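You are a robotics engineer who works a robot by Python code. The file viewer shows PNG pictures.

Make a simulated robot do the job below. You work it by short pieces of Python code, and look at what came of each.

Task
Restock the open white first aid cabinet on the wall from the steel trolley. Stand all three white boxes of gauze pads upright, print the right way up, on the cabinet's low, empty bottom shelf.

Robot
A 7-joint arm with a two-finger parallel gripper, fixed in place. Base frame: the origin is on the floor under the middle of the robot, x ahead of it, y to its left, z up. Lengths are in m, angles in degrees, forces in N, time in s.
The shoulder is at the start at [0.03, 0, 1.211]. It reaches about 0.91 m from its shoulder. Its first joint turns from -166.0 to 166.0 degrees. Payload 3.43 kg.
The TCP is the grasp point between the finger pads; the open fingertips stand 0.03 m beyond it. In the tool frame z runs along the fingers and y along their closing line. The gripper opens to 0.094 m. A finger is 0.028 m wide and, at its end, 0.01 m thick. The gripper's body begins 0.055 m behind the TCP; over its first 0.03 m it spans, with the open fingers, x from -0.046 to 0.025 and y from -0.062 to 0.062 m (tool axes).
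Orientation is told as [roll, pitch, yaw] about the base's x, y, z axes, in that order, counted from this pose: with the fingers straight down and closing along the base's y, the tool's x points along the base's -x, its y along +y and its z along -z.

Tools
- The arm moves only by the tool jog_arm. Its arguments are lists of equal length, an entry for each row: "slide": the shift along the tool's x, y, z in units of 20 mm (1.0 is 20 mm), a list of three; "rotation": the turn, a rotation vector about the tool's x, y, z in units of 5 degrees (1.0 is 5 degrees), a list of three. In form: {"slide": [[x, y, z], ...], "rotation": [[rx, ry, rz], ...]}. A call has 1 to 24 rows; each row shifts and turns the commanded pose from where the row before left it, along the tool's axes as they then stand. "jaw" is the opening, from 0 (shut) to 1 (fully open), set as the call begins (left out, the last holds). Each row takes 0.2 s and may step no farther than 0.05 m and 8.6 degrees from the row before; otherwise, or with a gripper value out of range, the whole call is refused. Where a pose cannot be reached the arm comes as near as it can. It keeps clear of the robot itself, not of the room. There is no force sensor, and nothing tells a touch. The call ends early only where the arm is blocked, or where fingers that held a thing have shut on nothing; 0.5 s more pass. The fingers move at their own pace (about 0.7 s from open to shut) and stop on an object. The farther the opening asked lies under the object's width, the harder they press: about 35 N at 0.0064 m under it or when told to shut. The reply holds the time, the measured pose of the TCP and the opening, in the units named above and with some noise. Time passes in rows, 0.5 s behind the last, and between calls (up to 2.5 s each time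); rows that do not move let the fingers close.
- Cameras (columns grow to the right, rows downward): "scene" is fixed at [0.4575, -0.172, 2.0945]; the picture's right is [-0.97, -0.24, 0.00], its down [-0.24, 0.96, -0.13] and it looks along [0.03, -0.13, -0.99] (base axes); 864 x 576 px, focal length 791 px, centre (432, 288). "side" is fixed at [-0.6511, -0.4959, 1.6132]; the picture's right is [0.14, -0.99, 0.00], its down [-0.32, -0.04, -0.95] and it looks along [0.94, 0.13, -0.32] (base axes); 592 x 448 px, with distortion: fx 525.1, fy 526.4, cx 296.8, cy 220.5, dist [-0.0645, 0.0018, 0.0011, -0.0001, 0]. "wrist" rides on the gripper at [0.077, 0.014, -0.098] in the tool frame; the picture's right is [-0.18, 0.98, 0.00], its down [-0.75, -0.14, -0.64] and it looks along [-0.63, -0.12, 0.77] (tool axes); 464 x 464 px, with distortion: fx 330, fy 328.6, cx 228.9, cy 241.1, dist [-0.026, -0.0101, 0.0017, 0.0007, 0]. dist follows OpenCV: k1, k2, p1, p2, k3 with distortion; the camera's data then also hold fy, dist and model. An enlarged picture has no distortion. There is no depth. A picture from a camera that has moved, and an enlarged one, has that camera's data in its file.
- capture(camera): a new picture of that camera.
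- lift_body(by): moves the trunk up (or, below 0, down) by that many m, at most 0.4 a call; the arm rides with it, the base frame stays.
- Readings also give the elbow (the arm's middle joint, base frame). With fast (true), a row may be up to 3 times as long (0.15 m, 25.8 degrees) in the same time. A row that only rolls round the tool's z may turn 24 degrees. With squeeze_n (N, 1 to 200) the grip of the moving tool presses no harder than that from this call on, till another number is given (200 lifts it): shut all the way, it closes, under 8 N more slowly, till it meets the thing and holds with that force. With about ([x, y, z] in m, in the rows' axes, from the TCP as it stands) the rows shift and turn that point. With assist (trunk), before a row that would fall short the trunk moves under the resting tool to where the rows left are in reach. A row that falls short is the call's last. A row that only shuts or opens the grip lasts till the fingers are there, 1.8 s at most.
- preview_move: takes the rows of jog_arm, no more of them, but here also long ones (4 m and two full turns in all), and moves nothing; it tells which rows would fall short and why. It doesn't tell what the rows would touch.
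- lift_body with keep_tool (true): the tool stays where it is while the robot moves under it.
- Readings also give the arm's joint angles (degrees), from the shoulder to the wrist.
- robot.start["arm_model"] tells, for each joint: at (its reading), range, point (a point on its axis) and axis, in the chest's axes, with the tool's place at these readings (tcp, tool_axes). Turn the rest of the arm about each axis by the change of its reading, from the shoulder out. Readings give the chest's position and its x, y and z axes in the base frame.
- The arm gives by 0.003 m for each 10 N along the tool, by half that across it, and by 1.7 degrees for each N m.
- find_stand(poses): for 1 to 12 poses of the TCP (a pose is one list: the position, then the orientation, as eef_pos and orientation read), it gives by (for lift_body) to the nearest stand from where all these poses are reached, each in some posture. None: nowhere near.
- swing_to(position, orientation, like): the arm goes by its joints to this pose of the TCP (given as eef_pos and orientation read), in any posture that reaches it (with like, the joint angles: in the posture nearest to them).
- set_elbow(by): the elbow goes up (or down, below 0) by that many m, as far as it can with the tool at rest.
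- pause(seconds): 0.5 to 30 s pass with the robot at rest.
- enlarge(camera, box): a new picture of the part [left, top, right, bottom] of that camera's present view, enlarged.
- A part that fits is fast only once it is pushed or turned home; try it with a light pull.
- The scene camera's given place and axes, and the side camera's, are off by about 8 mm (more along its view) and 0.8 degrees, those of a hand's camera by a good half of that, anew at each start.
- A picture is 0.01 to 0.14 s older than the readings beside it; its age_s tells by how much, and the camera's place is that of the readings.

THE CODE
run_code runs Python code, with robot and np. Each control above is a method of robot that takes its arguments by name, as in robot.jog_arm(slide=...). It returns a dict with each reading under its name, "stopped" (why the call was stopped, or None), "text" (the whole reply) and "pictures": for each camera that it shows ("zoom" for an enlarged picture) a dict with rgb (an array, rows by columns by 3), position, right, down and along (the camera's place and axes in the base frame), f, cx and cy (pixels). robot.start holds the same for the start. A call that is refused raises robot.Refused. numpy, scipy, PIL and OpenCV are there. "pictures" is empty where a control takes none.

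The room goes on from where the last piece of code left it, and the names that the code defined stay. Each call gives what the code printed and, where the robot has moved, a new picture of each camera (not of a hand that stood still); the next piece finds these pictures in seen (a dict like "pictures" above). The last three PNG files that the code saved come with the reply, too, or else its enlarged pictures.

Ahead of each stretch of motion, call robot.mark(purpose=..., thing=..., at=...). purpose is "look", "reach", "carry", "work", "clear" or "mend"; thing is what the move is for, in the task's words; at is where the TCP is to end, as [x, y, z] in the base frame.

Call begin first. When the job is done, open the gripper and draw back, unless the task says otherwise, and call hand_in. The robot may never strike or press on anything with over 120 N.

Request:
begin()

```text
The code runs in /workdir/runs/start0.
time_s: 0.0
eef_pos: [0.2607, -0.2809, 1.5331]
orientation: [0.0, 0.1, 0.0]
grip_width: 0.094
joint angles: [39.0, 5.2, -13.3, 61.5, 1.3, 113.5, -51.7]
elbow: [0.0784, -0.0495, 1.5697]
trunk travel left (down, up): [-0.22, 0.37]
chest position: [-0.0006, -0.0009, 1.21]
chest axes: [[1.0, -0.0002, -0.0001], [0.0002, 1.0, 0.0001], [0.0001, -0.0001, 1.0]]
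at 0 s; pictures: scene, wrist, side
```

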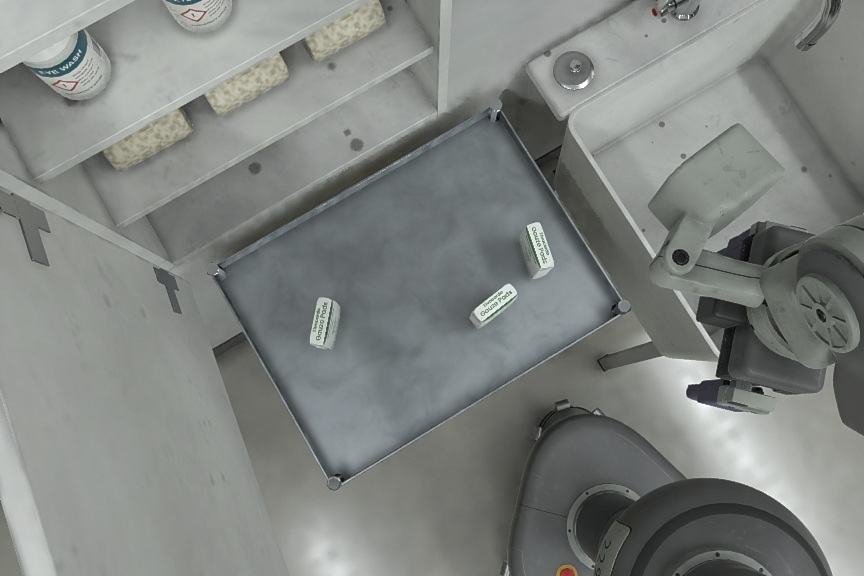

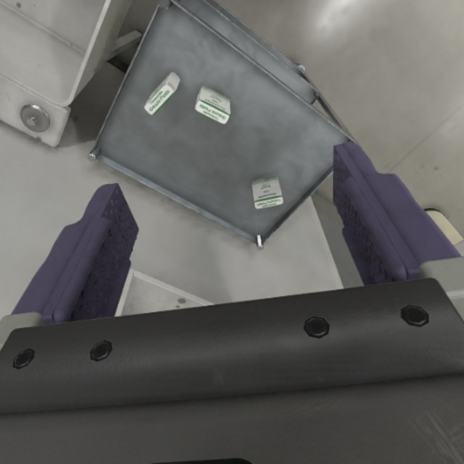

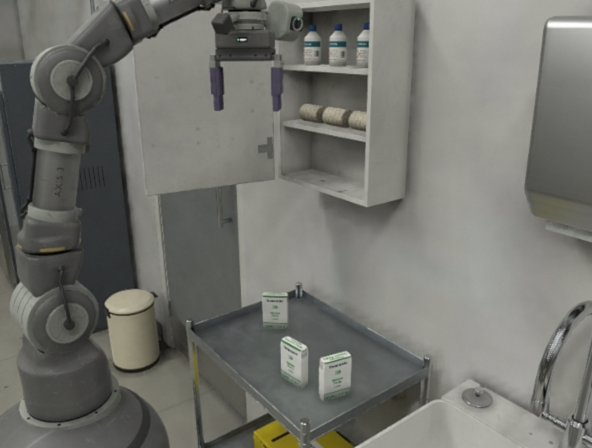

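```python
import json
print(robot.start.keys())
print(robot.start['text'])
print(json.dumps(robot.start['arm_model'],default=str))
for k,v in robot.start['pictures'].items():
    print(k,{a:(b if a!='rgb' else b.shape) for a,b in v.items()})
r1=robot.enlarge(camera='side',box=[250,280,370,410])
r2=robot.enlarge(camera='scene',box=[450,205,570,345])
r3=robot.enlarge(camera='scene',box=[280,275,370,365])
print(r1['text']); print({a:(b if a!='rgb' else b.shape) for a,b in r1['pictures']['zoom'].items()})
```

```text
dict_keys(['stopped', 'text', 'time_s', 'eef_pos', 'orientation', 'grip_width', 'joint angles', 'elbow', 'trunk travel left (down, up)', 'chest position', 'chest axes', 'pictures', 'arm_model'])
time_s: 0.0
eef_pos: [0.2607, -0.2809, 1.5331]
orientation: [0.0, 0.1, 0.0]
grip_width: 0.094
joint angles: [39.0, 5.2, -13.3, 61.5, 1.3, 113.5, -51.7]
elbow: [0.0784, -0.0495, 1.5697]
trunk travel left (down, up): [-0.22, 0.37]
chest position: [-0.0006, -0.0009, 1.21]
chest axes: [[1.0, -0.0002, -0.0001], [0.0002, 1.0, 0.0001], [0.0001, -0.0001, 1.0]]
{"at": [39.02, 5.15, -13.27, 61.5, 1.29, 113.48, -51.71], "range": [[-164.0, 164.0], [-84.0, 118.0], [-147.0, 147.0], [2.0, 147.0], [-164.0, 164.0], [-115.0, 115.0], [-172.0, 172.0]], "point": [[0.0299, 0.0001, -0.1654], [0.0299, 0.0001, 0.0002], [0.0375, -0.006, 0.109], [0.0781, -0.05, 0.3595], [0.1305, -0.1152, 0.4368], [0.2603, -0.2797, 0.5278], [0.2604, -0.2797, 0.4578]], "axis": [[0.0001, -0.0001, -1.0], [0.6296, 0.7769, 0.0], [0.0696, -0.0564, 0.996], [0.7903, 0.6123, -0.0206], [0.5681, -0.7199, 0.3986], [0.785, 0.6195, 0.0], [0.0001, -0.0002, -1.0]], "slides": [false, false, false, false, false, false, false], "tcp": [0.2604, -0.2797, 0.3228], "tool_axes": [[-1.0, 0.0002, -0.0001], [0.0002, 1.0, -0.0002], [0.0001,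 -0.0002, -1.0]]}
scene {'position': array([ 0.4575, -0.172 ,  2.0945]), 'right': array([-0.9704, -0.2414,  0.    ]), 'down': array([-0.2392,  0.9618, -0.1332]), 'along': array([ 0.0322, -0.1293, -0.9911]), 'f': 791.3, 'cx': 432.0, 'cy': 288.0, 'age_s': 0.053, 'rgb': (576, 864, 3)}
wrist {'position': array([ 0.1848, -0.2672,  1.6319]), 'right': array([ 1.841e-01,  9.829e-01, -9.000e-04]), 'down': array([ 0.7533, -0.1405,  0.6424]), 'along': array([ 0.6313, -0.119 , -0.7663]), 'f': 330.0, 'cx': 228.9, 'cy': 241.1, 'fy': 328.6, 'dist': array([-0.026 , -0.0101,  0.0017,  0.0007,  0.    ]), 'model': 'radial', 'age_s': 0.027, 'rgb': (464, 464, 3)}
side {'position': array([-0.6511, -0.4959,  1.6132]), 'right': array([ 0.1399, -0.9902,  0.    ]), 'down': array([-0.3161, -0.0447, -0.9477]), 'along': array([ 0.9384,  0.1326, -0.3192]), 'f': 525.1, 'cx': 296.8, 'cy': 220.5, 'fy': 526.4, 'dist': array([-0.0645,  0.0018,  0.0011, -0.0001,  0.    ]), 'model': 'radial', 'age_s': 0.067, 'rgb': (448, 592, 3)}
3.43 times; it has an f, cx and cy of its own
{'position': array([-0.6511, -0.4959,  1.6132]), 'right': array([ 0.1399, -0.9902,  0.    ]), 'down': array([-0.3161, -0.0447, -0.9477]), 'along': array([ 0.9384,  0.1326, -0.3192]), 'f': 1801.3, 'cx': 250.1, 'cy': -203.7, 'age_s': 0.067, 'rgb': (450, 592, 3)}
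at 0 s; pictures: 002_zoom.png, 003_zoom.png, 004_zoom.png
```

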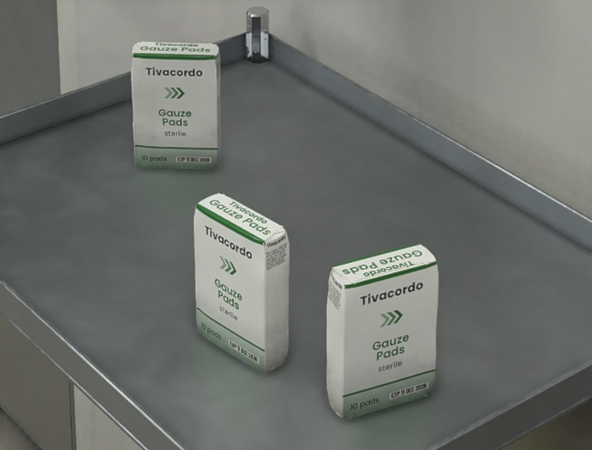

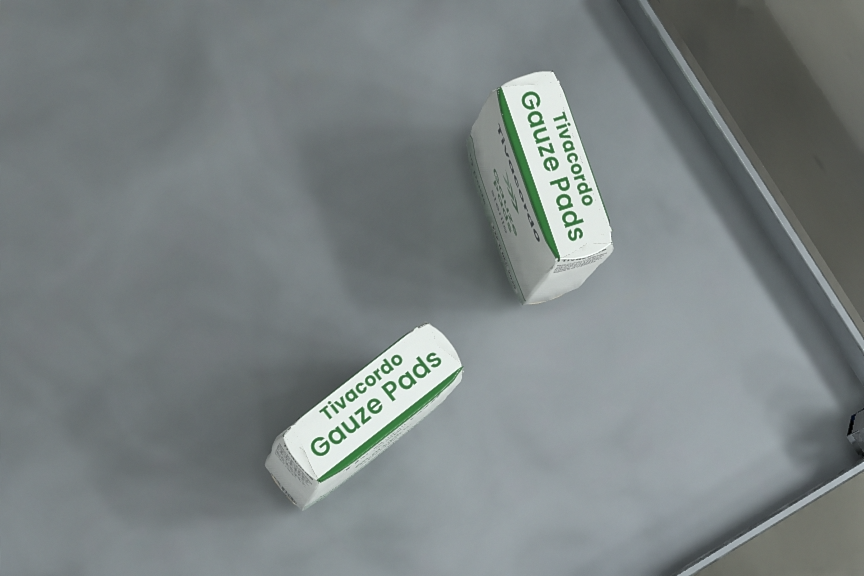

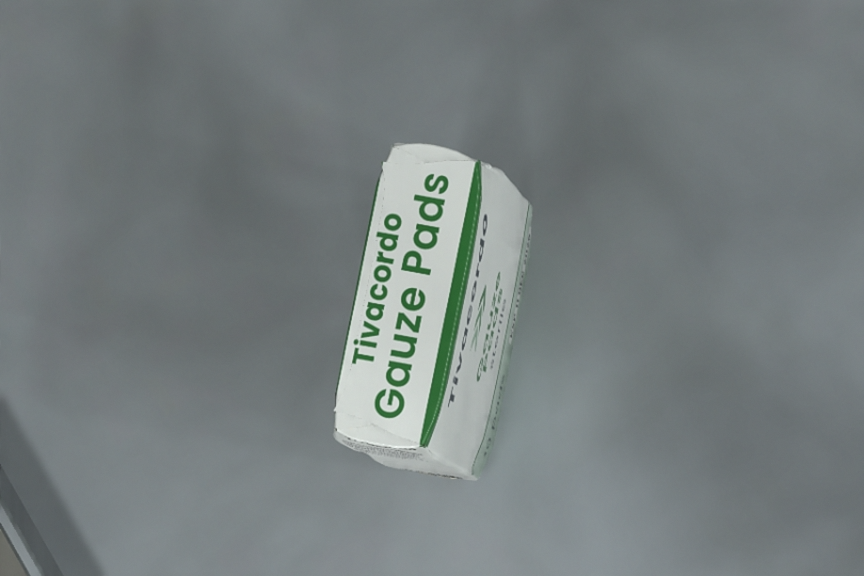

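```python
Z={'side_box':r1['pictures']['zoom'],'scene_AB':r2['pictures']['zoom'],'scene_C':r3['pictures']['zoom']}
Z['side_cab']=robot.enlarge(camera='side',box=[260,90,420,215])['pictures']['zoom']
Z['scene_cabL']=robot.enlarge(camera='scene',box=[60,130,300,320])['pictures']['zoom']
Z['scene_cabR']=robot.enlarge(camera='scene',box=[320,0,540,160])['pictures']['zoom']
```

```text
at 0 s; pictures: 005_zoom.png, 006_zoom.png, 007_zoom.png
```

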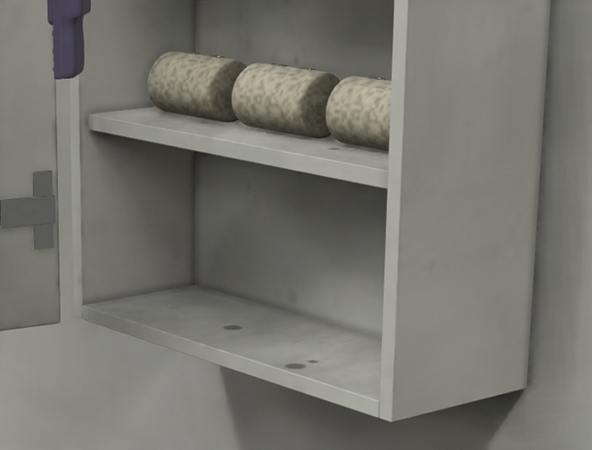

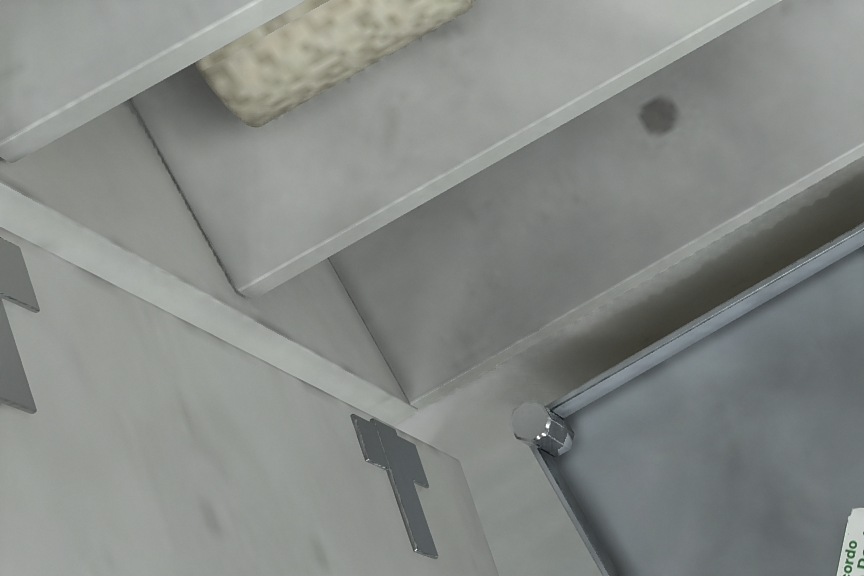

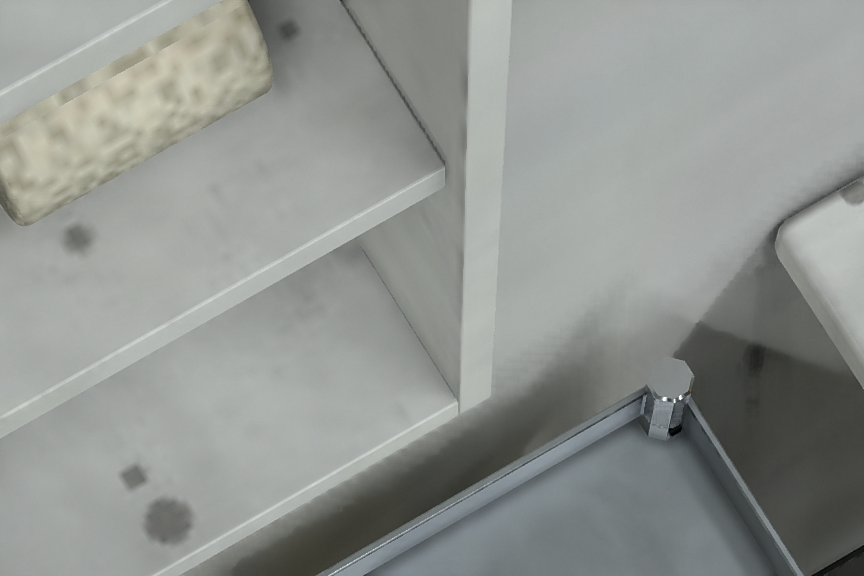

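```python
Z['wr_AB']=robot.enlarge(camera='wrist',box=[135,50,240,155])['pictures']['zoom']
Z['wr_C']=robot.enlarge(camera='wrist',box=[225,170,305,250])['pictures']['zoom']
Z['side_trol']=robot.enlarge(camera='side',box=[175,260,440,448])['pictures']['zoom']
import cv2
def ray(c,u,v):
    if 'dist' in c and c['dist'] is not None:
        K=np.array([[c['f'],0,c['cx']],[0,c.get('fy',c['f']),c['cy']],[0,0,1.]])
        x,y=cv2.undistortPoints(np.array([[[u,v]]],float),K,np.array(c['dist'],float))[0,0]
    else:
        x=(u-c['cx'])/c['f'];y=(v-c['cy'])/c.get('fy',c['f'])
    d=c['along']+x*c['right']+y*c['down']
    return np.array(c['position']),d/np.linalg.norm(d)
def tri(*obs):
    A=np.zeros((3,3));b=np.zeros(3);rs=[]
    for c,u,v in obs:
        o,d=ray(Z[c] if isinstance(c,str) else c,u,v);M=np.eye(3)-np.outer(d,d);A+=M;b+=M@o;rs.append((o,M))
    p=np.linalg.solve(A,b)
    return p,[round(float(np.linalg.norm(M@(p-o))),4) for o,M in rs]
np.set_printoptions(precision=4,suppress=True,linewidth=150)
print('botL',tri(('side_cab',83,306),('scene_cabL',411,403)))
print('botR',tri(('side_cab',379,402),('scene_cabR',457,402)))
print('midL top',tri(('side_cab',89,114),('scene_cabL',237,288)))
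print('midL bot',tri(('side_cab',89,128),('scene_cabL',248,297)))
print('spot1',tri(('side_cab',233,327),('scene_cabL',658,115)))
print('spot2',tri(('side_cab',295,366),('scene_cabR',168,520)))
print('spot3',tri(('side_cab',313,361),('scene_cabR',134,476)))
print('post',tri(('side_box',257,11),('scene_cabL',532,421)))
```

```text
botL (array([ 0.7594, -0.2458,  1.2651]), [0.006, 0.006])
botR (array([ 0.5273, -0.4786,  1.2633]), [0.0078, 0.0078])
midL top (array([ 0.7639, -0.2525,  1.4134]), [0.0046, 0.0046])
midL bot (array([ 0.7648, -0.2521,  1.4027]), [0.0048, 0.0048])
spot1 (array([ 0.7033, -0.3678,  1.2658]), [0.0069, 0.0069])
spot2 (array([ 0.6029, -0.4201,  1.2651]), [0.007, 0.007])
spot3 (array([ 0.6164, -0.4314,  1.2652]), [0.0074, 0.0074])
post (array([ 0.8302, -0.2842,  0.9008]), [0.0088, 0.0088])
at 0 s; pictures: 008_zoom.png, 009_zoom.png, 010_zoom.png
```

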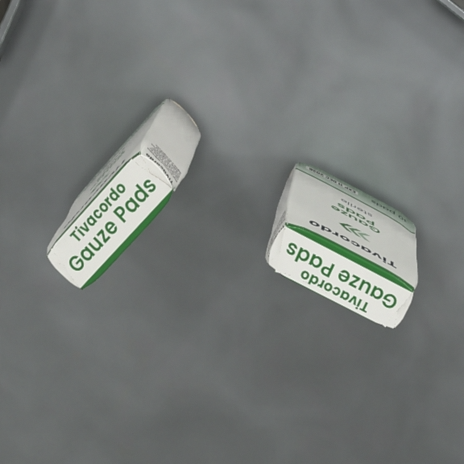

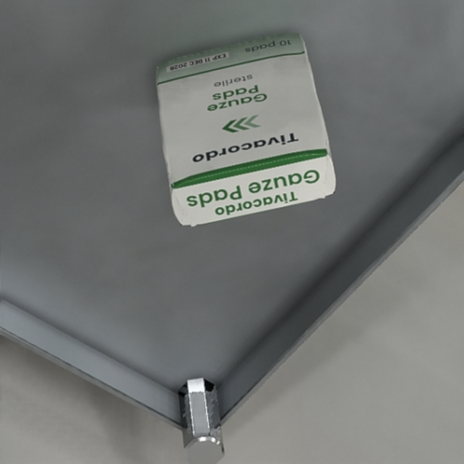

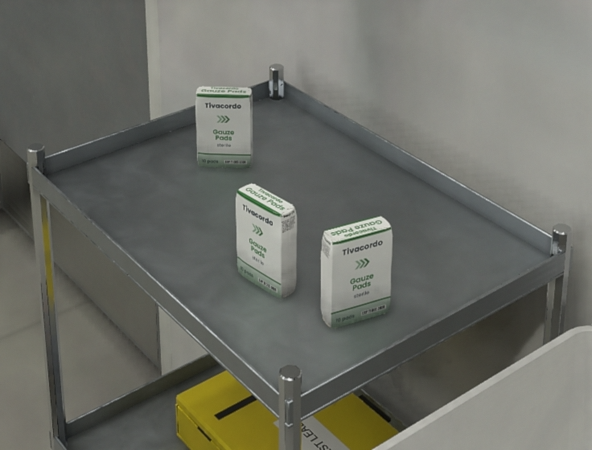

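```python
Z['side_grip0']=robot.enlarge(camera='side',box=[185,20,315,120])['pictures']['zoom']
Z['scene_grip0']=robot.enlarge(camera='scene',box=[640,210,864,430])['pictures']['zoom']
Z['wr_full0']=robot.enlarge(camera='wrist',box=[70,0,390,320])['pictures']['zoom']
```

```text
at 0 s; pictures: 011_zoom.png, 012_zoom.png, 013_zoom.png
```

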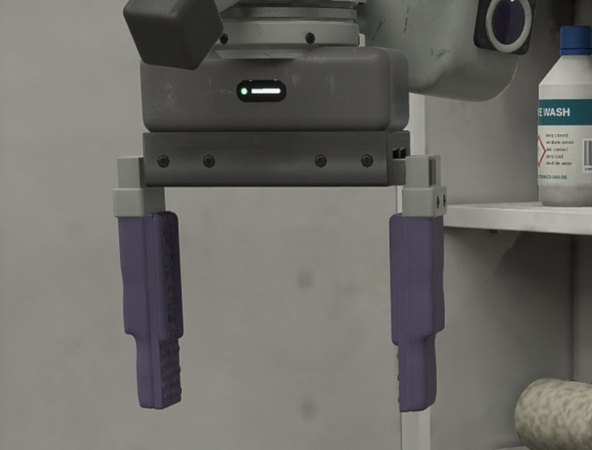

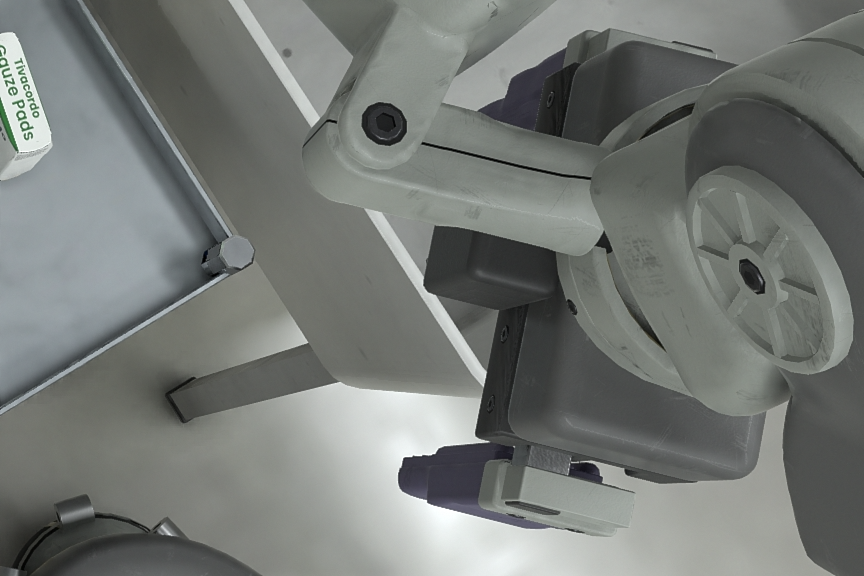

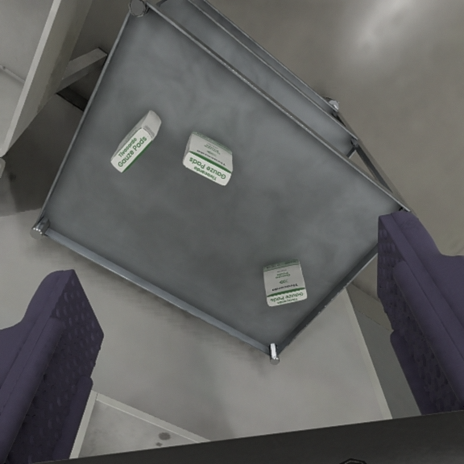

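```python
from PIL import Image, ImageDraw
def zoom(name,cam,cx,cy,h):
    Z[name]=robot.enlarge(camera=cam,box=[int(cx-h),int(cy-h),int(cx+h),int(cy+h)])['pictures']['zoom']; return Z[name]
Z['side_AB']=robot.enlarge(camera='side',box=[268,330,366,404])['pictures']['zoom']
Z['side_C']=robot.enlarge(camera='side',box=[230,270,328,344])['pictures']['zoom']
Z['scene_trol']=robot.enlarge(camera='scene',box=[200,90,640,500])['pictures']['zoom']
```

```text
at 0 s; pictures: 014_zoom.png, 015_zoom.png, 016_zoom.png
```

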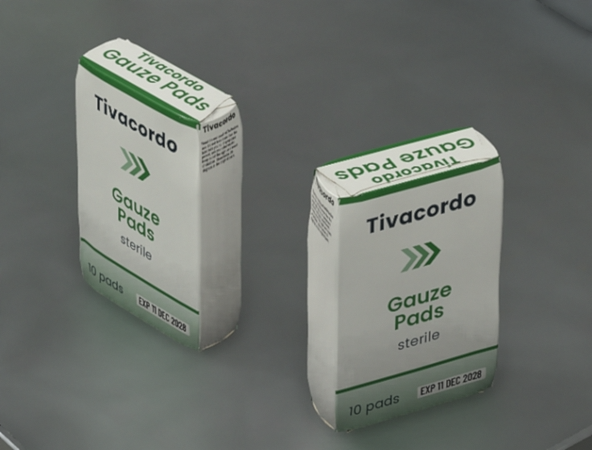

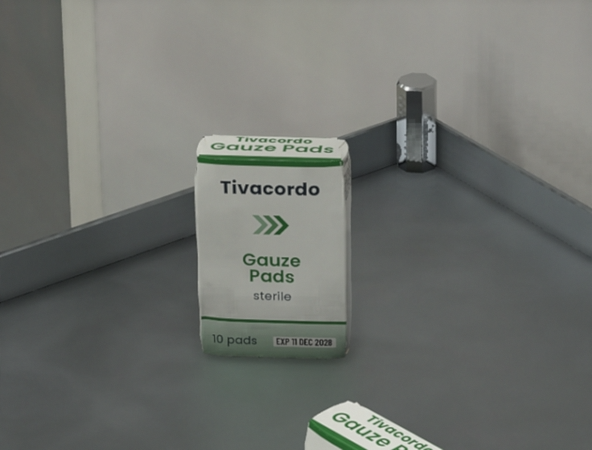

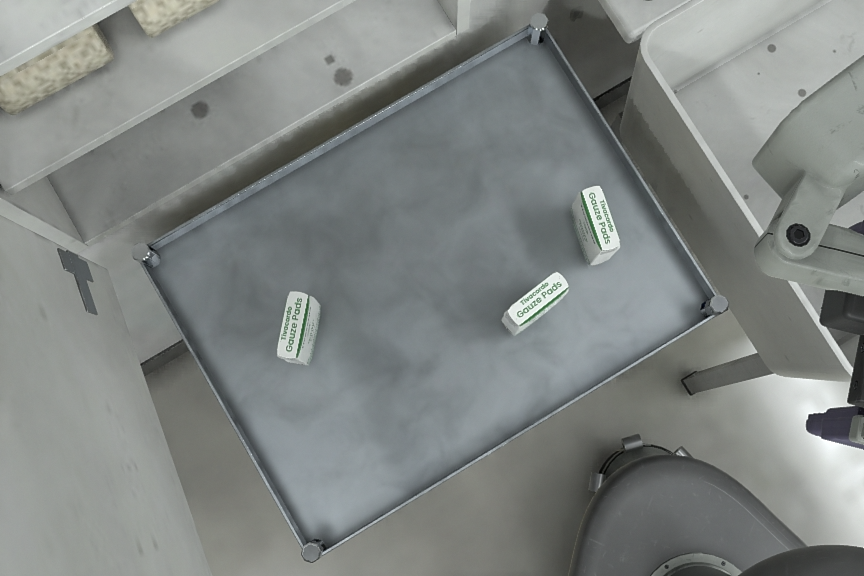

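```python
from scipy.spatial.transform import Rotation as Rot
from scipy.optimize import least_squares
R0=np.diag([-1.,1,-1])
def ori2R(o): return Rot.from_euler('xyz',o,degrees=True).as_matrix()@R0
def R2ori(R): return Rot.from_matrix(R@R0.T).as_euler('xyz',degrees=True)
for k in ['scene','side']: Z[k+'_0']=robot.start['pictures'][k]
Z['wr_0']=robot.start['pictures']['wrist']
POSE={}
p0=np.array(robot.start['eef_pos']);Rs=ori2R(robot.start['orientation'])
for k in Z: POSE[k]=(p0,Rs)
def kind(n): return 0 if n.startswith('scene') else 1 if n.startswith('side') else 2
def corr(n,X):
    c=dict(Z[n]);k=kind(n);dp=X[6*k:6*k+3];dr=X[6*k+3:6*k+6]
    if k==2:
        R=POSE[n][1];dp=R@dp;dr=R@dr
    M=Rot.from_rotvec(dr).as_matrix()
    c['position']=c['position']+dp
    for a in ['right','down','along']: c[a]=M@c[a]
    return c
def proj(c,P):
    P=np.atleast_2d(P)-c['position'];z=P@c['along'];x=P@c['right']/z;y=P@c['down']/z
    if c.get('dist') is not None:
        k1,k2,p1,p2,k3=c['dist'];r2=x*x+y*y;f=1+k1*r2+k2*r2**2+k3*r2**3
        x,y=x*f+2*p1*x*y+p2*(r2+2*x*x),y*f+p1*(r2+2*y*y)+2*p2*x*y
    return np.c_[c['cx']+c['f']*x,c['cy']+c.get('fy',c['f'])*y]
OBS={
'P1':[('side_C',416,79),('scene_cabL',532,421),('wr_C',204,451)],
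'P2':[('side_trol',562,228),('scene_cabR',670,378),('wr_full0',37,231)],
'P3':[('side_trol',290,371),('scene_grip0',237,252),('wr_full0',137,7)],
'P4':[('side_trol',36,147),('scene_trol',311,551)],
'AG':[('scene_AB',531,101),('side_AB',465,144),('wr_AB',77,263)],
'As':[('scene_AB',574,234),('side_AB',341,177),('wr_AB',149,186)],
'BG':[('scene_AB',321,447),('side_AB',110,56),('wr_AB',390,300)],
'Bs':[('scene_AB',433,360),('side_AB',202,106),('wr_AB',292,250)],
'CG':[('scene_C',390,403),('side_C',217,147),('wr_C',311,177)],
'Cs':[('scene_C',436,184),('side_C',329,150),('wr_C',193,201)],
'botL':[('side_cab',83,306),('scene_cabL',411,403)],
'botR':[('side_cab',379,402),('scene_cabR',457,402),('wr_full0',96,400)],
'midLt':[('side_cab',89,114),('scene_cabL',237,288)],
'midLb':[('side_cab',89,128),('scene_cabL',248,297)],
's1':[('side_cab',233,327),('scene_cabL',658,115)],
's2':[('side_cab',295,366),('scene_cabR',168,520),('wr_full0',164,436)],
's3':[('side_cab',313,361),('scene_cabR',134,476),('wr_full0',159,444)],
}
# anchors: tool points
ANC=[('side_grip0',160,406,[0,0.052,0.03],0.0015),('side_grip0',414,409,[0,-0.052,0.03],0.0015),('scene_grip0',412,476,[0,0.052,0.03],0.003)]
def bundle():
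    names=list(OBS);P=np.array([tri(*OBS[n])[0] for n in names])
    def res(x):
        X=x[:18];P=dict(zip(names,x[18:].reshape(-1,3)));r=[]
        C={n:corr(n,X) for n in set([o[0] for v in OBS.values() for o in v]+[a[0] for a in ANC])}
        for n in names:
            for cn,u,v in OBS[n]:
                r+=list((proj(C[cn],P[n])[0]-[u,v])/1.5)
        for cn,u,v,t,s in ANC:
            p=POSE[cn][0]+POSE[cn][1]@np.array(t);d=np.linalg.norm(p-C[cn]['position'])
            r+=list((proj(C[cn],p)[0]-[u,v])/C[cn]['f']*d/s)
        sg=np.r_[[.006]*3,[np.radians(.5)]*3,[.006]*3,[np.radians(.5)]*3,[.003]*3,[np.radians(.3)]*3]
        r+=list(X/sg)
        for grp in [['P1','P2','P3','P4'],['AG','As','BG','Bs','CG','Cs'],['botL','botR','s1','s2','s3']]:
            z=np.array([P[g][2] for g in grp]);r+=list((z-z.mean())/0.0007)
        return np.array(r)
    s=least_squares(res,np.r_[np.zeros(18),P.ravel()],loss='soft_l1',x_scale=0.01)
    cov=np.linalg.inv(s.jac.T@s.jac);sd=np.sqrt(np.diag(cov))
    X=s.x[:18];P=dict(zip(names,s.x[18:].reshape(-1,3)))
    for k in range(3): print(X[6*k:6*k+3],np.degrees(X[6*k+3:6*k+6]))
    for i,n in enumerate(names): print(n,P[n],sd[18+3*i:21+3*i],[np.round(proj(corr(cn,X),P[n])[0]-[u,v],1).tolist() for cn,u,v in OBS[n]])
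    for cn,u,v,t,s_ in ANC: print(cn,proj(corr(cn,X),POSE[cn][0]+POSE[cn][1]@np.array(t))[0]-[u,v])
    return X,P
X,PT=bundle()
Z['side_top0']=robot.enlarge(camera='side',box=[170,0,320,70])['pictures']['zoom'];POSE['side_top0']=(p0,Rs)
Z['scene_hous0']=robot.enlarge(camera='scene',box=[630,110,864,320])['pictures']['zoom'];POSE['scene_hous0']=(p0,Rs)
```

```text
[-0.0031 -0.0023  0.0053] [-0.7231  0.1358  0.0939]
[ 0.0031 -0.0005  0.0026] [ 0.3243  0.2535 -0.0569]
[ 0.0071  0.0011 -0.0012] [-0.1063 -0.1018  0.0105]
P1 [ 0.8227 -0.2924  0.9045] [0.0093 0.0032 0.006 ] [[0.3, 0.8], [0.3, 0.3], [0.2, 1.0]]
P2 [ 0.4634 -0.6537  0.9044] [0.0068 0.0038 0.0059] [[0.2, -0.2], [0.2, 0.4], [-1.0, 3.1]]
P3 [ 0.1993 -0.3897  0.9045] [0.0054 0.0026 0.0059] [[-0.1, 0.4], [0.1, 0.1], [-0.0, 0.5]]
P4 [ 0.5603 -0.0295  0.9044] [0.0073 0.0041 0.0059] [[0.5, -0.6], [0.3, 0.4]]
AG [ 0.3644 -0.4591  0.9585] [0.0059 0.0026 0.0052] [[-0.3, -0.4], [-0.4, 0.3], [-0.1, -0.2]]
As [ 0.3383 -0.4157  0.9581] [0.0057 0.0025 0.0052] [[0.4, -0.1], [0.4, -0.5], [0.7, -0.1]]
BG [ 0.4081 -0.3192  0.9584] [0.006  0.0024 0.0051] [[-0.1, 0.4], [0.4, -0.2], [-0.1, -0.2]]
Bs [ 0.3771 -0.3592  0.9586] [0.0059 0.0024 0.0051] [[-0.4, -0.4], [-0.2, 0.3], [0.1, -0.4]]
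CG [ 0.6304 -0.2271  0.9583] [0.0074 0.0029 0.0052] [[-0.1, -0.0], [0.6, -0.4], [0.3, -0.6]]
Cs [ 0.6334 -0.2778  0.9584] [0.0074 0.0028 0.0052] [[-0.1, -0.2], [-1.2, -0.0], [-0.5, -0.1]]
botL [ 0.7545 -0.2526  1.2661] [0.0073 0.0026 0.0028] [[-0.4, -0.5], [0.1, -0.2]]
botR [ 0.5221 -0.4854  1.2661] [0.0057 0.0023 0.0028] [[-0.4, -0.6], [0.0, -0.2], [-0.1, -0.5]]
midLt [ 0.7608 -0.2591  1.4129] [0.007  0.0024 0.0023] [[0.3, -0.1], [-0.0, 0.1]]
midLb [ 0.7616 -0.2586  1.4022] [0.0071 0.0024 0.0023] [[0.0, -0.0], [-0.0, 0.0]]
s1 [ 0.699  -0.3747  1.2664] [0.0069 0.0024 0.0028] [[-0.3, 0.5], [-0.0, -0.2]]
s2 [ 0.5981 -0.4273  1.2664] [0.0061 0.0022 0.0028] [[0.5, 0.4], [-0.0, 0.3], [-0.1, 0.3]]
s3 [ 0.6117 -0.4383  1.2664] [0.0062 0.0023 0.0028] [[-0.3, 0.6], [-0.1, -0.0], [-0.6, 0.4]]
side_grip0 [-0.7473 -0.4947]
side_grip0 [ 1.8069 -0.6214]
scene_grip0 [13.6074 10.5284]
at 0 s; pictures: 017_zoom.png, 018_zoom.png
```

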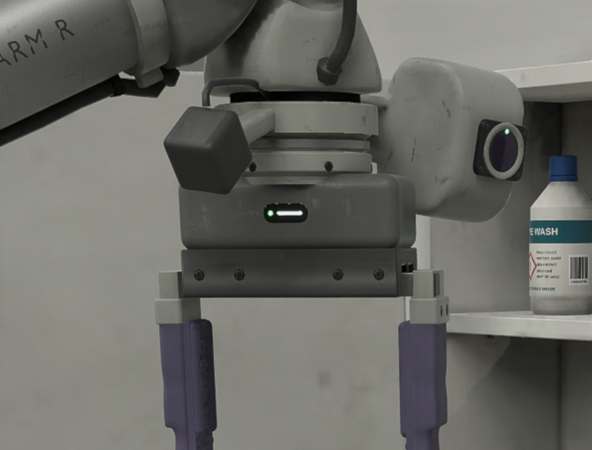

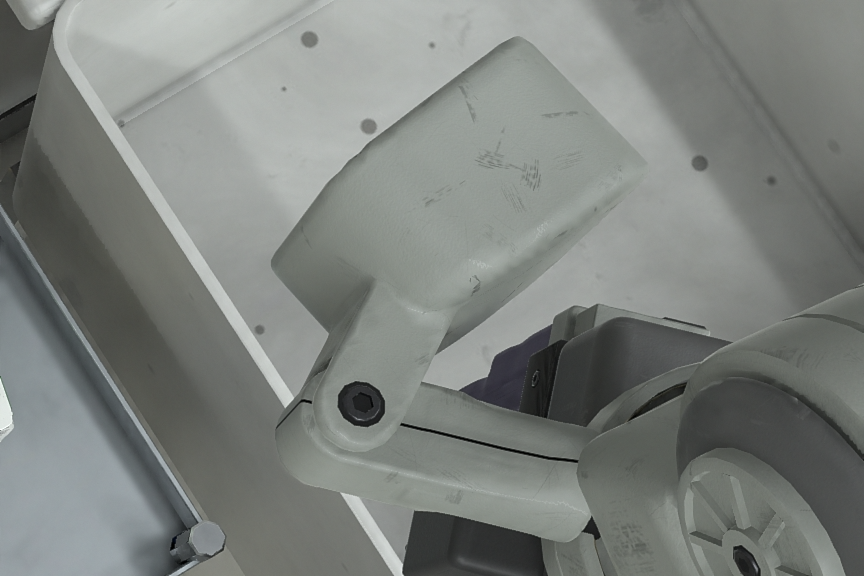

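```python
def onz(n,u,v,z):
    o,d=ray(corr(n,X),u,v);return o+d*(z-o[2])/d[2]
def onplane(n,u,v,p,nrm):
    o,d=ray(corr(n,X),u,v);return o+d*((np.array(p)-o)@nrm)/(d@nrm)
def tric(*obs): return tri(*[(corr(n,X),u,v) for n,u,v in obs])
tool=lambda p:Rs.T@(p-p0)
ex=np.array([1.,0,0])
print('bracket top',tool(onplane('side_top0',385,95,[.35,0,0],ex)))
for x in [.27,.30,.33]:
    print(x,'hous',[tool(onplane('side_top0',u,v,[x,0,0],ex)) for u,v in [(410,58),(515,80),(480,222),(530,150)]])
for u,v in [(518,37),(647,165),(430,310),(340,175)]: print('top',tool(onz('scene_hous0',u,v,1.675)))
for u,v in [(272,263),(330,330)]: print('bot',tool(onz('scene_hous0',u,v,1.61)))
for u,v in [(361,403),(300,420),(580,460)]: print('brk',tool(onz('scene_hous0',u,v,1.66)))
print('brk low',tool(onz('scene_hous0',277,440,1.635)))
print('cam',[tool(onplane('side_top0',u,v,[.18,0,0],ex)) for u,v in [(163,145),(185,108),(235,110),(252,160),(228,194),(180,186)]])
print('body',[tool(onplane('side_top0',u,v,[.235,0,0],ex)) for u,v in [(180,180),(400,180),(183,295),(400,295)]])
print('fing',[tool(onplane('side_grip0',u,v,[.25,0,0],ex)) for u,v in [(114,200),(440,200),(124,330),(137,400),(440,330),(430,405)]])
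print('wrist',[tool(onplane('side_top0',u,v,[.26,0,0],ex)) for u,v in [(205,85),(381,85)]])
# boxes
for nm,n,pts in [('A','scene_AB',[(500,87),(553,72),(611,243),(558,260)]),('B','scene_AB',[(284,435),(424,325),(463,368),(318,481)]),('C','scene_C',[(388,152),(479,162),(426,447),(336,425)])]:
    q=np.array([onz(n,u,v,0.957) for u,v in pts]);print(nm,q.mean(0),[ (round(float(np.linalg.norm(q[i]-q[i-1])),4),round(float(np.degrees(np.arctan2(*(q[i]-q[i-1])[1::-1]))),1)) for i in range(4)])
print('B bottom',tric(('side_AB',82,283),('wr_AB',416,226)),tric(('side_AB',201,350),('wr_AB',297,164)))
print('C bottom',tric(('side_C',203,356),('wr_C',301,33),('scene_C',474,479)),tric(('side_C',346,357),('wr_C',157,60)))
print('A bottom',tric(('side_AB',335,431),('wr_AB',168,98)))
# cabinet
ul=(PT['botL']-PT['botR']);W=np.linalg.norm(ul);ul/=W;nin=np.array([ul[1],-ul[0],0]);print(W,ul,nin)
cab=lambda p:np.array([(p-PT['botR'])@ul,(p-PT['botR'])@nin,p[2]-PT['botR'][2]])
print('back L',cab(onz('side_cab',194,284,1.2662)),'mid',cab(PT['midLb']),cab(PT['midLt']))
print('mid R',cab(onplane('scene_cabR',444,185,PT['botR'],ul)),cab(onplane('side_cab',387,187,PT['midLb'],nin)))
print('door',onz('side_0',146,195,1.255),onz('side_0',275,179,1.255),onz('scene_0',290,576,1.255),cab(onz('side_0',146,195,1.255)))
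for n in ['P1','P2','P3','P4']: print(n,cab(PT[n]))
print('sink plug',tric(('side_0',478,391),('scene_0',576,67),('wr_0',33,120)))
print('sink corner',tric(('side_0',435,402),('scene_0',572,115)))
print('tap',tric(('side_0',540,405),('scene_0',660,8)))
```

```text
bracket top [-0.0891 -0.022  -0.1403]
0.27 hous [array([-0.009 , -0.0487, -0.1499]), array([-0.0091, -0.0933, -0.1407]), array([-0.0092, -0.0779, -0.0843]), array([-0.0091, -0.0996, -0.1131])]
0.3 hous [array([-0.039 , -0.0432, -0.1522]), array([-0.0391, -0.0893, -0.1426]), array([-0.0392, -0.0734, -0.0844]), array([-0.0391, -0.0958, -0.1141])]
0.33 hous [array([-0.069 , -0.0377, -0.1544]), array([-0.069 , -0.0853, -0.1446]), array([-0.0692, -0.0689, -0.0845]), array([-0.0691, -0.0921, -0.1151])]
top [-0.0627 -0.0865 -0.142 ]
top [-0.0322 -0.0663 -0.142 ]
top [-0.0691 -0.026  -0.142 ]
top [-0.0922 -0.049  -0.1421]
bot [-0.088  -0.0483 -0.0771]
bot [-0.0717 -0.036  -0.077 ]
brk [-0.0748 -0.0079 -0.127 ]
brk [-0.0863 -0.0014 -0.1271]
brk [-0.0286 -0.0073 -0.127 ]
brk low [-0.0842 -0.002  -0.102 ]
cam [array([ 0.0809,  0.0339, -0.1133]), array([ 0.0809,  0.0243, -0.1267]), array([ 0.0809,  0.0043, -0.1257]), array([ 0.0809, -0.0016, -0.1074]), array([ 0.0809,  0.0087, -0.095 ]), array([ 0.0809,  0.028 , -0.0981])]
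body [array([ 0.0259,  0.044 , -0.1016]), array([ 0.0259, -0.0498, -0.1008]), array([ 0.0258,  0.0454, -0.0555]), array([ 0.0258, -0.0488, -0.0553])]
fing [array([ 0.0108,  0.0625, -0.0491]), array([ 0.0108, -0.0646, -0.049 ]), array([ 0.0107,  0.0615, -0.0003]), array([0.0107, 0.0578, 0.0266]), array([ 0.0107, -0.0639, -0.0011]), array([ 0.0107, -0.0595,  0.0273])]
wrist [array([ 0.0009,  0.0382, -0.14  ]), array([ 0.0009, -0.0379, -0.1389])]
A [ 0.3505 -0.4387  0.957 ] [(0.066, -58.7), (0.0199, -149.8), (0.0653, 121.4), (0.02, 32.0)]
B [ 0.3942 -0.3395  0.957 ] [(0.0202, -39.9), (0.0637, -127.8), (0.0206, 145.5), (0.0656, 51.9)]
C [ 0.6332 -0.2516  0.957 ] [(0.063, -85.5), (0.0208, -172.2), (0.0657, 94.6), (0.021, 0.4)]
B bottom (array([ 0.4087, -0.3063,  0.8528]), [0.0001, 0.0001]) (array([ 0.3659, -0.3603,  0.8576]), [0.0003, 0.0003])
C bottom (array([ 0.6216, -0.219 ,  0.854 ]), [0.0002, 0.0001, 0.0001]) (array([ 0.6208, -0.2863,  0.8589]), [0.0006, 0.0006])
A bottom (array([ 0.324 , -0.416 ,  0.8583]), [0.0004, 0.0004])
0.32891275741762643 [0.7065 0.7077 0.0001] [ 0.7077 -0.7065  0.    ]
back L [0.3317 0.1129 0.0001] mid [0.3297 0.0092 0.1362] [0.3288 0.009  0.1468]
mid R [-0.      0.0096  0.1328] [0.0088 0.0092 0.1365]
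door [0.5512 0.0573 1.255 ] [ 0.7458 -0.2375  1.255 ] [0.5487 0.0291 1.255 ] [ 0.4046 -0.3628 -0.0111]
P1 [ 0.3489  0.0763 -0.3615]
P2 [-0.1607  0.0773 -0.3617]
P3 [-0.1604 -0.2961 -0.3615]
P4 [ 0.3496 -0.2951 -0.3617]
sink plug (array([ 0.3536, -0.7524,  0.8919]), [0.0015, 0.0003, 0.0017])
sink corner (array([ 0.3395, -0.6701,  0.8713]), [0.01, 0.01])
tap (array([ 0.252 , -0.8523,  0.9438]), [0.0021, 0.0021])
at 0 s; pictures: none, as the robot has not moved
```

```python
AM=robot.start['arm_model'];q0=np.array(AM['at']);QR=np.array(AM['range']);JP=np.array(AM['point']);JA=np.array(AM['axis'])
def fk(q,cz=1.21):
    R=np.eye(3);t=np.zeros(3);pts=[];ax=[]
    for i in range(7):
        pts.append(R@JP[i]+t);ax.append(R@JA[i])
        Ri=Rot.from_rotvec(JA[i]/np.linalg.norm(JA[i])*np.radians(q[i]-q0[i])).as_matrix()
        t=R@(JP[i]-Ri@JP[i])+t;R=R@Ri
    c=np.array([0,0,cz])
    return R@np.array(AM['tcp'])+t+c,R@np.array(AM['tool_axes']).T,np.array(pts)+c,np.array(ax)
def ik(q,p,R,cz=1.21):
    q=np.array(q,float)
    for it in range(60):
        pp,RR,pts,ax=fk(q,cz);e=np.r_[p-pp,Rot.from_matrix(R@RR.T).as_rotvec()]
        if np.abs(e).max()<1e-5:break
        J=np.vstack([np.cross(ax,pp-pts).T,ax.T])
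        q=np.clip(q+np.degrees(J.T@np.linalg.solve(J@J.T+1e-5*np.eye(6),e)),QR[:,0],QR[:,1])
    return q,np.abs(e).max()
def Rhp(head,pitch):
    h,t=np.radians([head,pitch]);z=np.array([np.cos(h)*np.cos(t),np.sin(h)*np.cos(t),-np.sin(t)]);y=np.array([-np.sin(h),np.cos(h),0]);return np.c_[np.cross(y,z),y,z]
def path(wps,step=0.04,rstep=7.0,blend=0.4,ease=True,n=None):
    """wps: [x,y,z,heading,pitch]; rounded corners, eased ends"""
    Wp=np.array(wps,float);pts=[Wp[0]]
    for i in range(1,len(Wp)-1):
        l0=np.linalg.norm(Wp[i,:3]-Wp[i-1,:3]);l1=np.linalg.norm(Wp[i+1,:3]-Wp[i,:3]);r=blend*min(l0,l1)
        a=Wp[i]+(Wp[i-1]-Wp[i])*r/l0;b=Wp[i]+(Wp[i+1]-Wp[i])*r/l1
        for s in np.linspace(0,1,15): pts.append((1-s)**2*a+2*s*(1-s)*Wp[i]+s*s*b)
    pts.append(Wp[-1]);pts=np.array(pts);d=np.diff(pts,axis=0)
    c=np.maximum(np.linalg.norm(d[:,:3],axis=1)/step,np.linalg.norm(d[:,3:],axis=1)/rstep);S=np.r_[0,np.cumsum(c)]
    N=1
    while True:
        i=np.arange(N);w=np.minimum(1,np.minimum((i+1)/3,(N-i)/4)) if ease else np.ones(N)
        if w.sum()>=S[-1]:break
        N+=1
    s=np.cumsum(w)/w.sum()*S[-1]
    return np.array([np.interp(s,S,pts[:,k]) for k in range(5)]).T
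def rows(p,R,tr):
    sl=[];ro=[]
    for w in tr:
        Rn=Rhp(*w[3:]);sl.append((R.T@(w[:3]-p)/0.02).tolist());ro.append((Rot.from_matrix(R.T@Rn).as_rotvec(degrees=True)/5).tolist());p,R=w[:3],Rn
    return dict(slide=sl,rotation=ro)
def gp(c,z,head,pitch,e=0.015): return np.r_[np.array([c[0],c[1],z])-e*Rhp(head,pitch)[:,2],head,pitch]
def back(w,b,up=0): h=np.radians(w[3]);return w+np.array([-b*np.cos(h),-b*np.sin(h),up,0,0])
cabp=lambda l,d,h=0:PT['botR']+l*ul+d*nin+np.array([0,0,h])
gA=gp((.351,-.438),.938,31.4,25);gB=gp((.393,-.339),.935,-38,20);gC=gp((.632,-.252),.935,4.5,20)
pA=gp(cabp(.1645,.04),1.351,-45,25);pB=gp(cabp(.067,.04),1.348,-45,20);pC=gp(cabp(.262,.04),1.348,-45,20)
w0=np.r_[p0,0,90]
print(Rhp(0,90))
for cz in [1.21,1.36,1.5]:
    q=q0.copy();print('cz',cz);cur=w0
    for g,p in [(gB,pB),(gA,pA),(gC,pC)]:
        for seg in [[cur]+([back(cur,.09)] if cur is not w0 else [])+[back(g,.07,.05),g],[g,back(g,0,.12),back(p,.1,.01),p]]:
            tr=path(seg);mx=0;qs=[]
            for w in tr:
                qn,e=ik(q,w[:3],Rhp(*w[3:]),cz);mx=max(mx,np.abs(qn-q).max());q=qn;qs.append(q)
            print(len(tr),np.round(q),round(e,4),round(mx,1),fk(q,cz)[2][3])
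        cur=p
print('rim',onplane('side_C',390,121,PT['P1']+ul*0.002,ul),onplane('side_trol',200,325,PT['P3'],nin))
print('sink rim',[cab(onz('scene_grip0',u,v,.88)) for u,v in [(235,0),(470,375)]],cab(onplane('side_trol',480,385,cabp(-.24,0),ul))+[0,0,1.266])
r=robot.preview_move(**rows(p0,Rs,path([w0,back(gB,.07,.05),gB])));print(r)
```

```text
[[-1. -0.  0.]
 [ 0.  1.  0.]
 [-0.  0. -1.]]
cz 1.21
19 [  39.   63.   -7.  133.  164.   86. -172.] 0.1466 37.8 [ 0.2923 -0.2173  1.3438]
17 [  21.   30.  -24.   84.  140.    2. -128.] 0.0 18.4 [ 0.2206 -0.0888  1.5096]
18 [  55.   76.  -32.   78.   89.   97. -154.] 0.0 11.9 [ 0.2209 -0.3063  1.2701]
19 [  17.   33.  -16.   74.  143.  -15. -130.] 0.0 12.6 [ 0.2438 -0.0773  1.4969]
16 [   1.   79.  -44.   98.  155.   79. -136.] 0.0 16.2 [ 0.3919 -0.0342  1.2519]
16 [  -1.   42.  -35.   67.  147.  -15. -120.] 0.0 12.7 [ 0.2965 -0.0173  1.4603]
cz 1.36
19 [  42.   87.   -3.  113.  164.   89. -172.] 0.1453 37.2 [ 0.2982 -0.2481  1.342 ]
17 [ -5.  63. -71.  94. 145.  33. -94.] 0.0 35.7 [ 0.3612 -0.0076  1.5154]
18 [  48.  108.  -57.   57.  125.  108. -148.] 0.0 13.0 [ 0.2343 -0.2747  1.2312]
19 [  -4.   51.  -51.   86.  138.   10. -101.] 0.0 13.9 [ 0.3303 -0.0102  1.5689]
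16 [   7.   99.  -38.   78.  164.   76. -141.] 0.0 10.8 [ 0.3802 -0.0645  1.2762]
16 [ -13.   61.  -57.   78.  154.    4. -103.] 0.0 21.4 [0.356  0.0421 1.521 ]
cz 1.5
19 [  45.  109.   -1.   85.  164.   83. -172.] 0.1531 56.5 [ 0.2641 -0.2367  1.3484]
17 [ -8.  96. -84.  93. 163.  43. -76.] 0.0 56.0 [0.3935 0.011  1.4598]
18 [-164.  -84. -147.    2. -164. -115. -172.] 1.5191 288.8 [ 0.3867 -0.081   1.5069]
19 [-164.  -84. -147.    2. -164. -115. -153.] 1.5275 5.7 [ 0.3867 -0.081   1.5069]
16 [-164.  -84. -147.    2. -164. -115. -172.] 1.4547 6.7 [ 0.3867 -0.081   1.5069]
16 [-164.  -84. -147.    2. -164. -115. -159.] 1.5267 5.9 [ 0.3867 -0.081   1.5069]
rim [ 0.813  -0.2799  0.885 ] [ 0.3035 -0.2854  0.864 ]
sink rim [array([-0.2498, -0.1671, -0.3861]), array([-0.2452, -0.4284, -0.3861])] [-0.24   -0.1316  0.8583]
{'stopped': None, 'text': 'would fall short: row 11, 12, 13, 14, 15, 16 (row 11: joint 4 at its end (1 is at the shoulder); short by 0.005 m and 1.0 degrees; another posture of the arm reaches the last pose; with assist the robot looks for a place from which the rows are in reach)', 'would fall short': 'row 11, 12, 13, 14, 15, 16 (row 11: joint 4 at its end (1 is at the shoulder); short by 0.005 m and 1.0 degrees; another posture of the arm reaches the last pose; with assist the robot looks for a place from which the rows are in reach)', 'pictures': {}}
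at 0 s; pictures: scene, wrist, side
```

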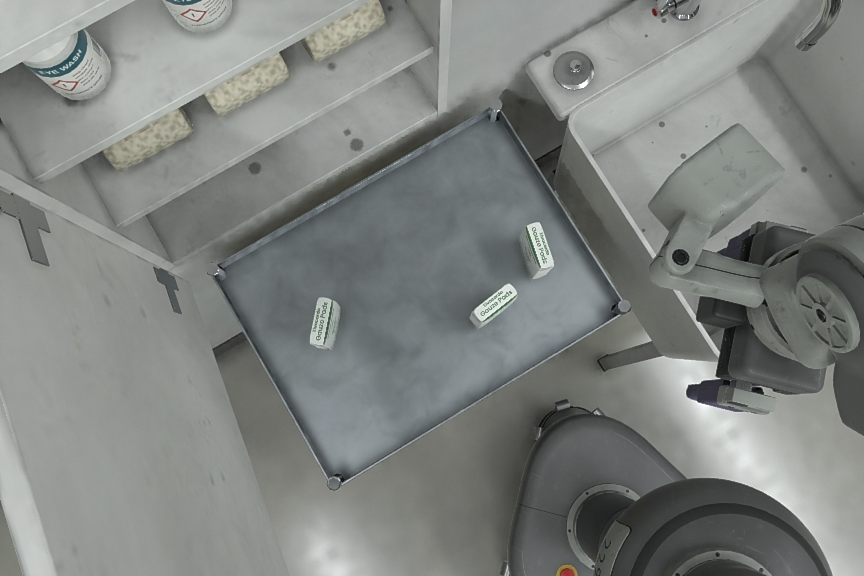

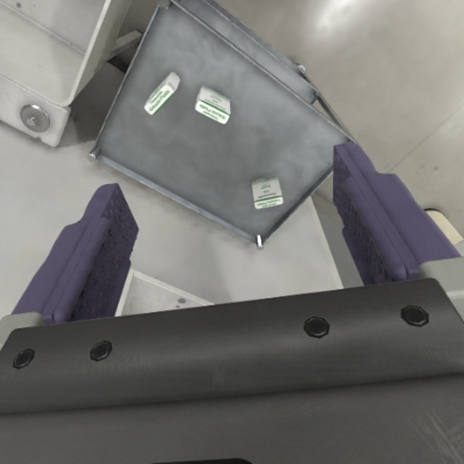

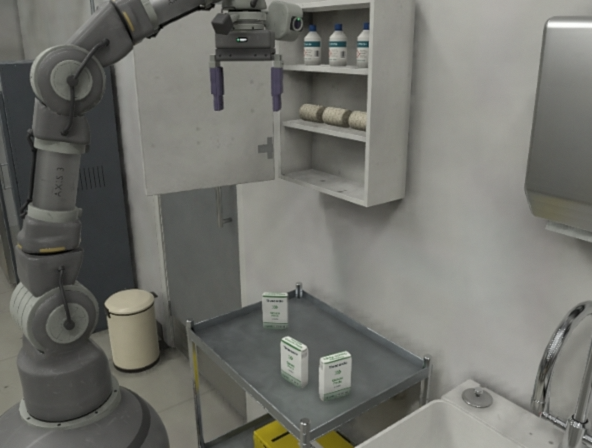

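```python
def sim(q,tr,cz=1.21,verbose=False):
    mx=0;me=0
    for w in tr:
        qn,e=ik(q,w[:3],Rhp(*w[3:]),cz);mx=max(mx,np.abs(qn-q).max());q=qn;me=max(me,e)
        if verbose: print(np.round(w,3),np.round(q),round(e,3),np.round(fk(q,cz)[2][3],2))
    return q,mx,me
G={'A':(gA,pA),'B':(gB,pB),'C':(gC,pC)}
for order in ['CAB','CBA','ABC','ACB']:
    q=q0.copy();cur=w0;print(order);allw=[]
    for k in order:
        g,p=G[k]
        for seg in [[cur]+([back(cur,.09)] if cur is not w0 else [])+[back(g,.05,.03),g],[g,back(g,0,.06),back(p,.1,.01),p]]:
            q,mx,me=sim(q,path(seg));print(' ',k,np.round(q),round(mx),round(me,3),fk(q)[2][3]);allw+=seg[1:]
    try: print(robot.preview_move(**rows(p0,Rs,allw))['text'])
    except robot.Refused as e: 
        print(e);print(robot.preview_move(**rows(p0,Rs,allw[:-2]))['text'])
```

```text
CAB
  C [  38.   66.    4.   98.  135.   55. -171.] 19 0.0 [ 0.308  -0.2101  1.3217]
  C [  -5.   44.  -43.   67.  164.  -13. -133.] 21 0.004 [ 0.3037 -0.0039  1.453 ]
  A [ -55.  -84.  -85.  103.  113.  -47. -172.] 102 0.925 [-0.1449 -0.3187  1.2517]
  A [-114.  -61.  -91.   74.   61.  -62. -114.] 29 0.894 [ 0.1936 -0.2771  1.3842]
  B [ -84.  -84. -134.  132.  -17.  -71.  -58.] 73 0.24 [ 0.0161 -0.3654  1.2221]
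  B [-103.  -44. -114.   84.   68.  -36.  -98.] 8 0.0 [ 0.1237 -0.2477  1.4626]
every row is in reach
CBA
  C [  38.   66.    4.   98.  135.   55. -171.] 19 0.0 [ 0.308  -0.2101  1.3217]
  C [  -5.   44.  -43.   67.  164.  -13. -133.] 21 0.004 [ 0.3037 -0.0039  1.453 ]
  B [ -84.  -84. -134.  132.  -17.  -71.  -58.] 102 0.24 [ 0.0161 -0.3654  1.2221]
  B [-103.  -44. -114.   84.   68.  -36.  -98.] 8 0.0 [ 0.1237 -0.2477  1.4626]
  A [ -84.  -77. -144.   78.   28.   59. -131.] 131 1.097 [ 0.0111 -0.3618  1.2613]
  A [-114.  -61.  -91.   74.   61.  -62. -114.] 23 0.0 [ 0.1934 -0.2764  1.3855]
every row is in reach
ABC
  A [  72.   70.   -4.   78.   67.   79. -150.] 10 0.0 [ 0.139  -0.3381  1.2975]
  A [  11.   34.  -28.   74.  164.  -13. -146.] 29 0.0 [ 0.2552 -0.0593  1.4924]
  B [ 120.  118.   64.  132.  -13.  -59. -105.] 149 0.24 [-0.0989 -0.2879  1.0247]
  B [  77.   80.  112.   84.   43.  -69. -125.] 8 0.0 [ 0.1421 -0.3393  1.2888]
  C [  86.  118.   84.   98.   36.  -21. -153.] 91 0.247 [ 0.0922 -0.3158  1.0362]
  C [  48.   84.  118.   67.   25.  -78. -126.] 10 0.0 [ 0.2958 -0.2447  1.2679]
every row is in reach
ACB
  A [  72.   70.   -4.   78.   67.   79. -150.] 10 0.0 [ 0.139  -0.3381  1.2975]
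  A [  11.   34.  -28.   74.  164.  -13. -146.] 29 0.0 [ 0.2552 -0.0593  1.4924]
  C [  86.  118.   84.   98.   36.  -21. -153.] 148 0.247 [ 0.0922 -0.3158  1.0362]
  C [  48.   84.  118.   67.   25.  -78. -126.] 10 0.0 [ 0.2958 -0.2447  1.2679]
  B [ 120.  118.   64.  132.  -13.  -59. -105.] 109 0.24 [-0.0989 -0.2879  1.0247]
  B [  77.   80.  112.   84.   43.  -69. -125.] 8 0.0 [ 0.1421 -0.3393  1.2888]
every row is in reach
at 0 s; pictures: scene, wrist, side
```

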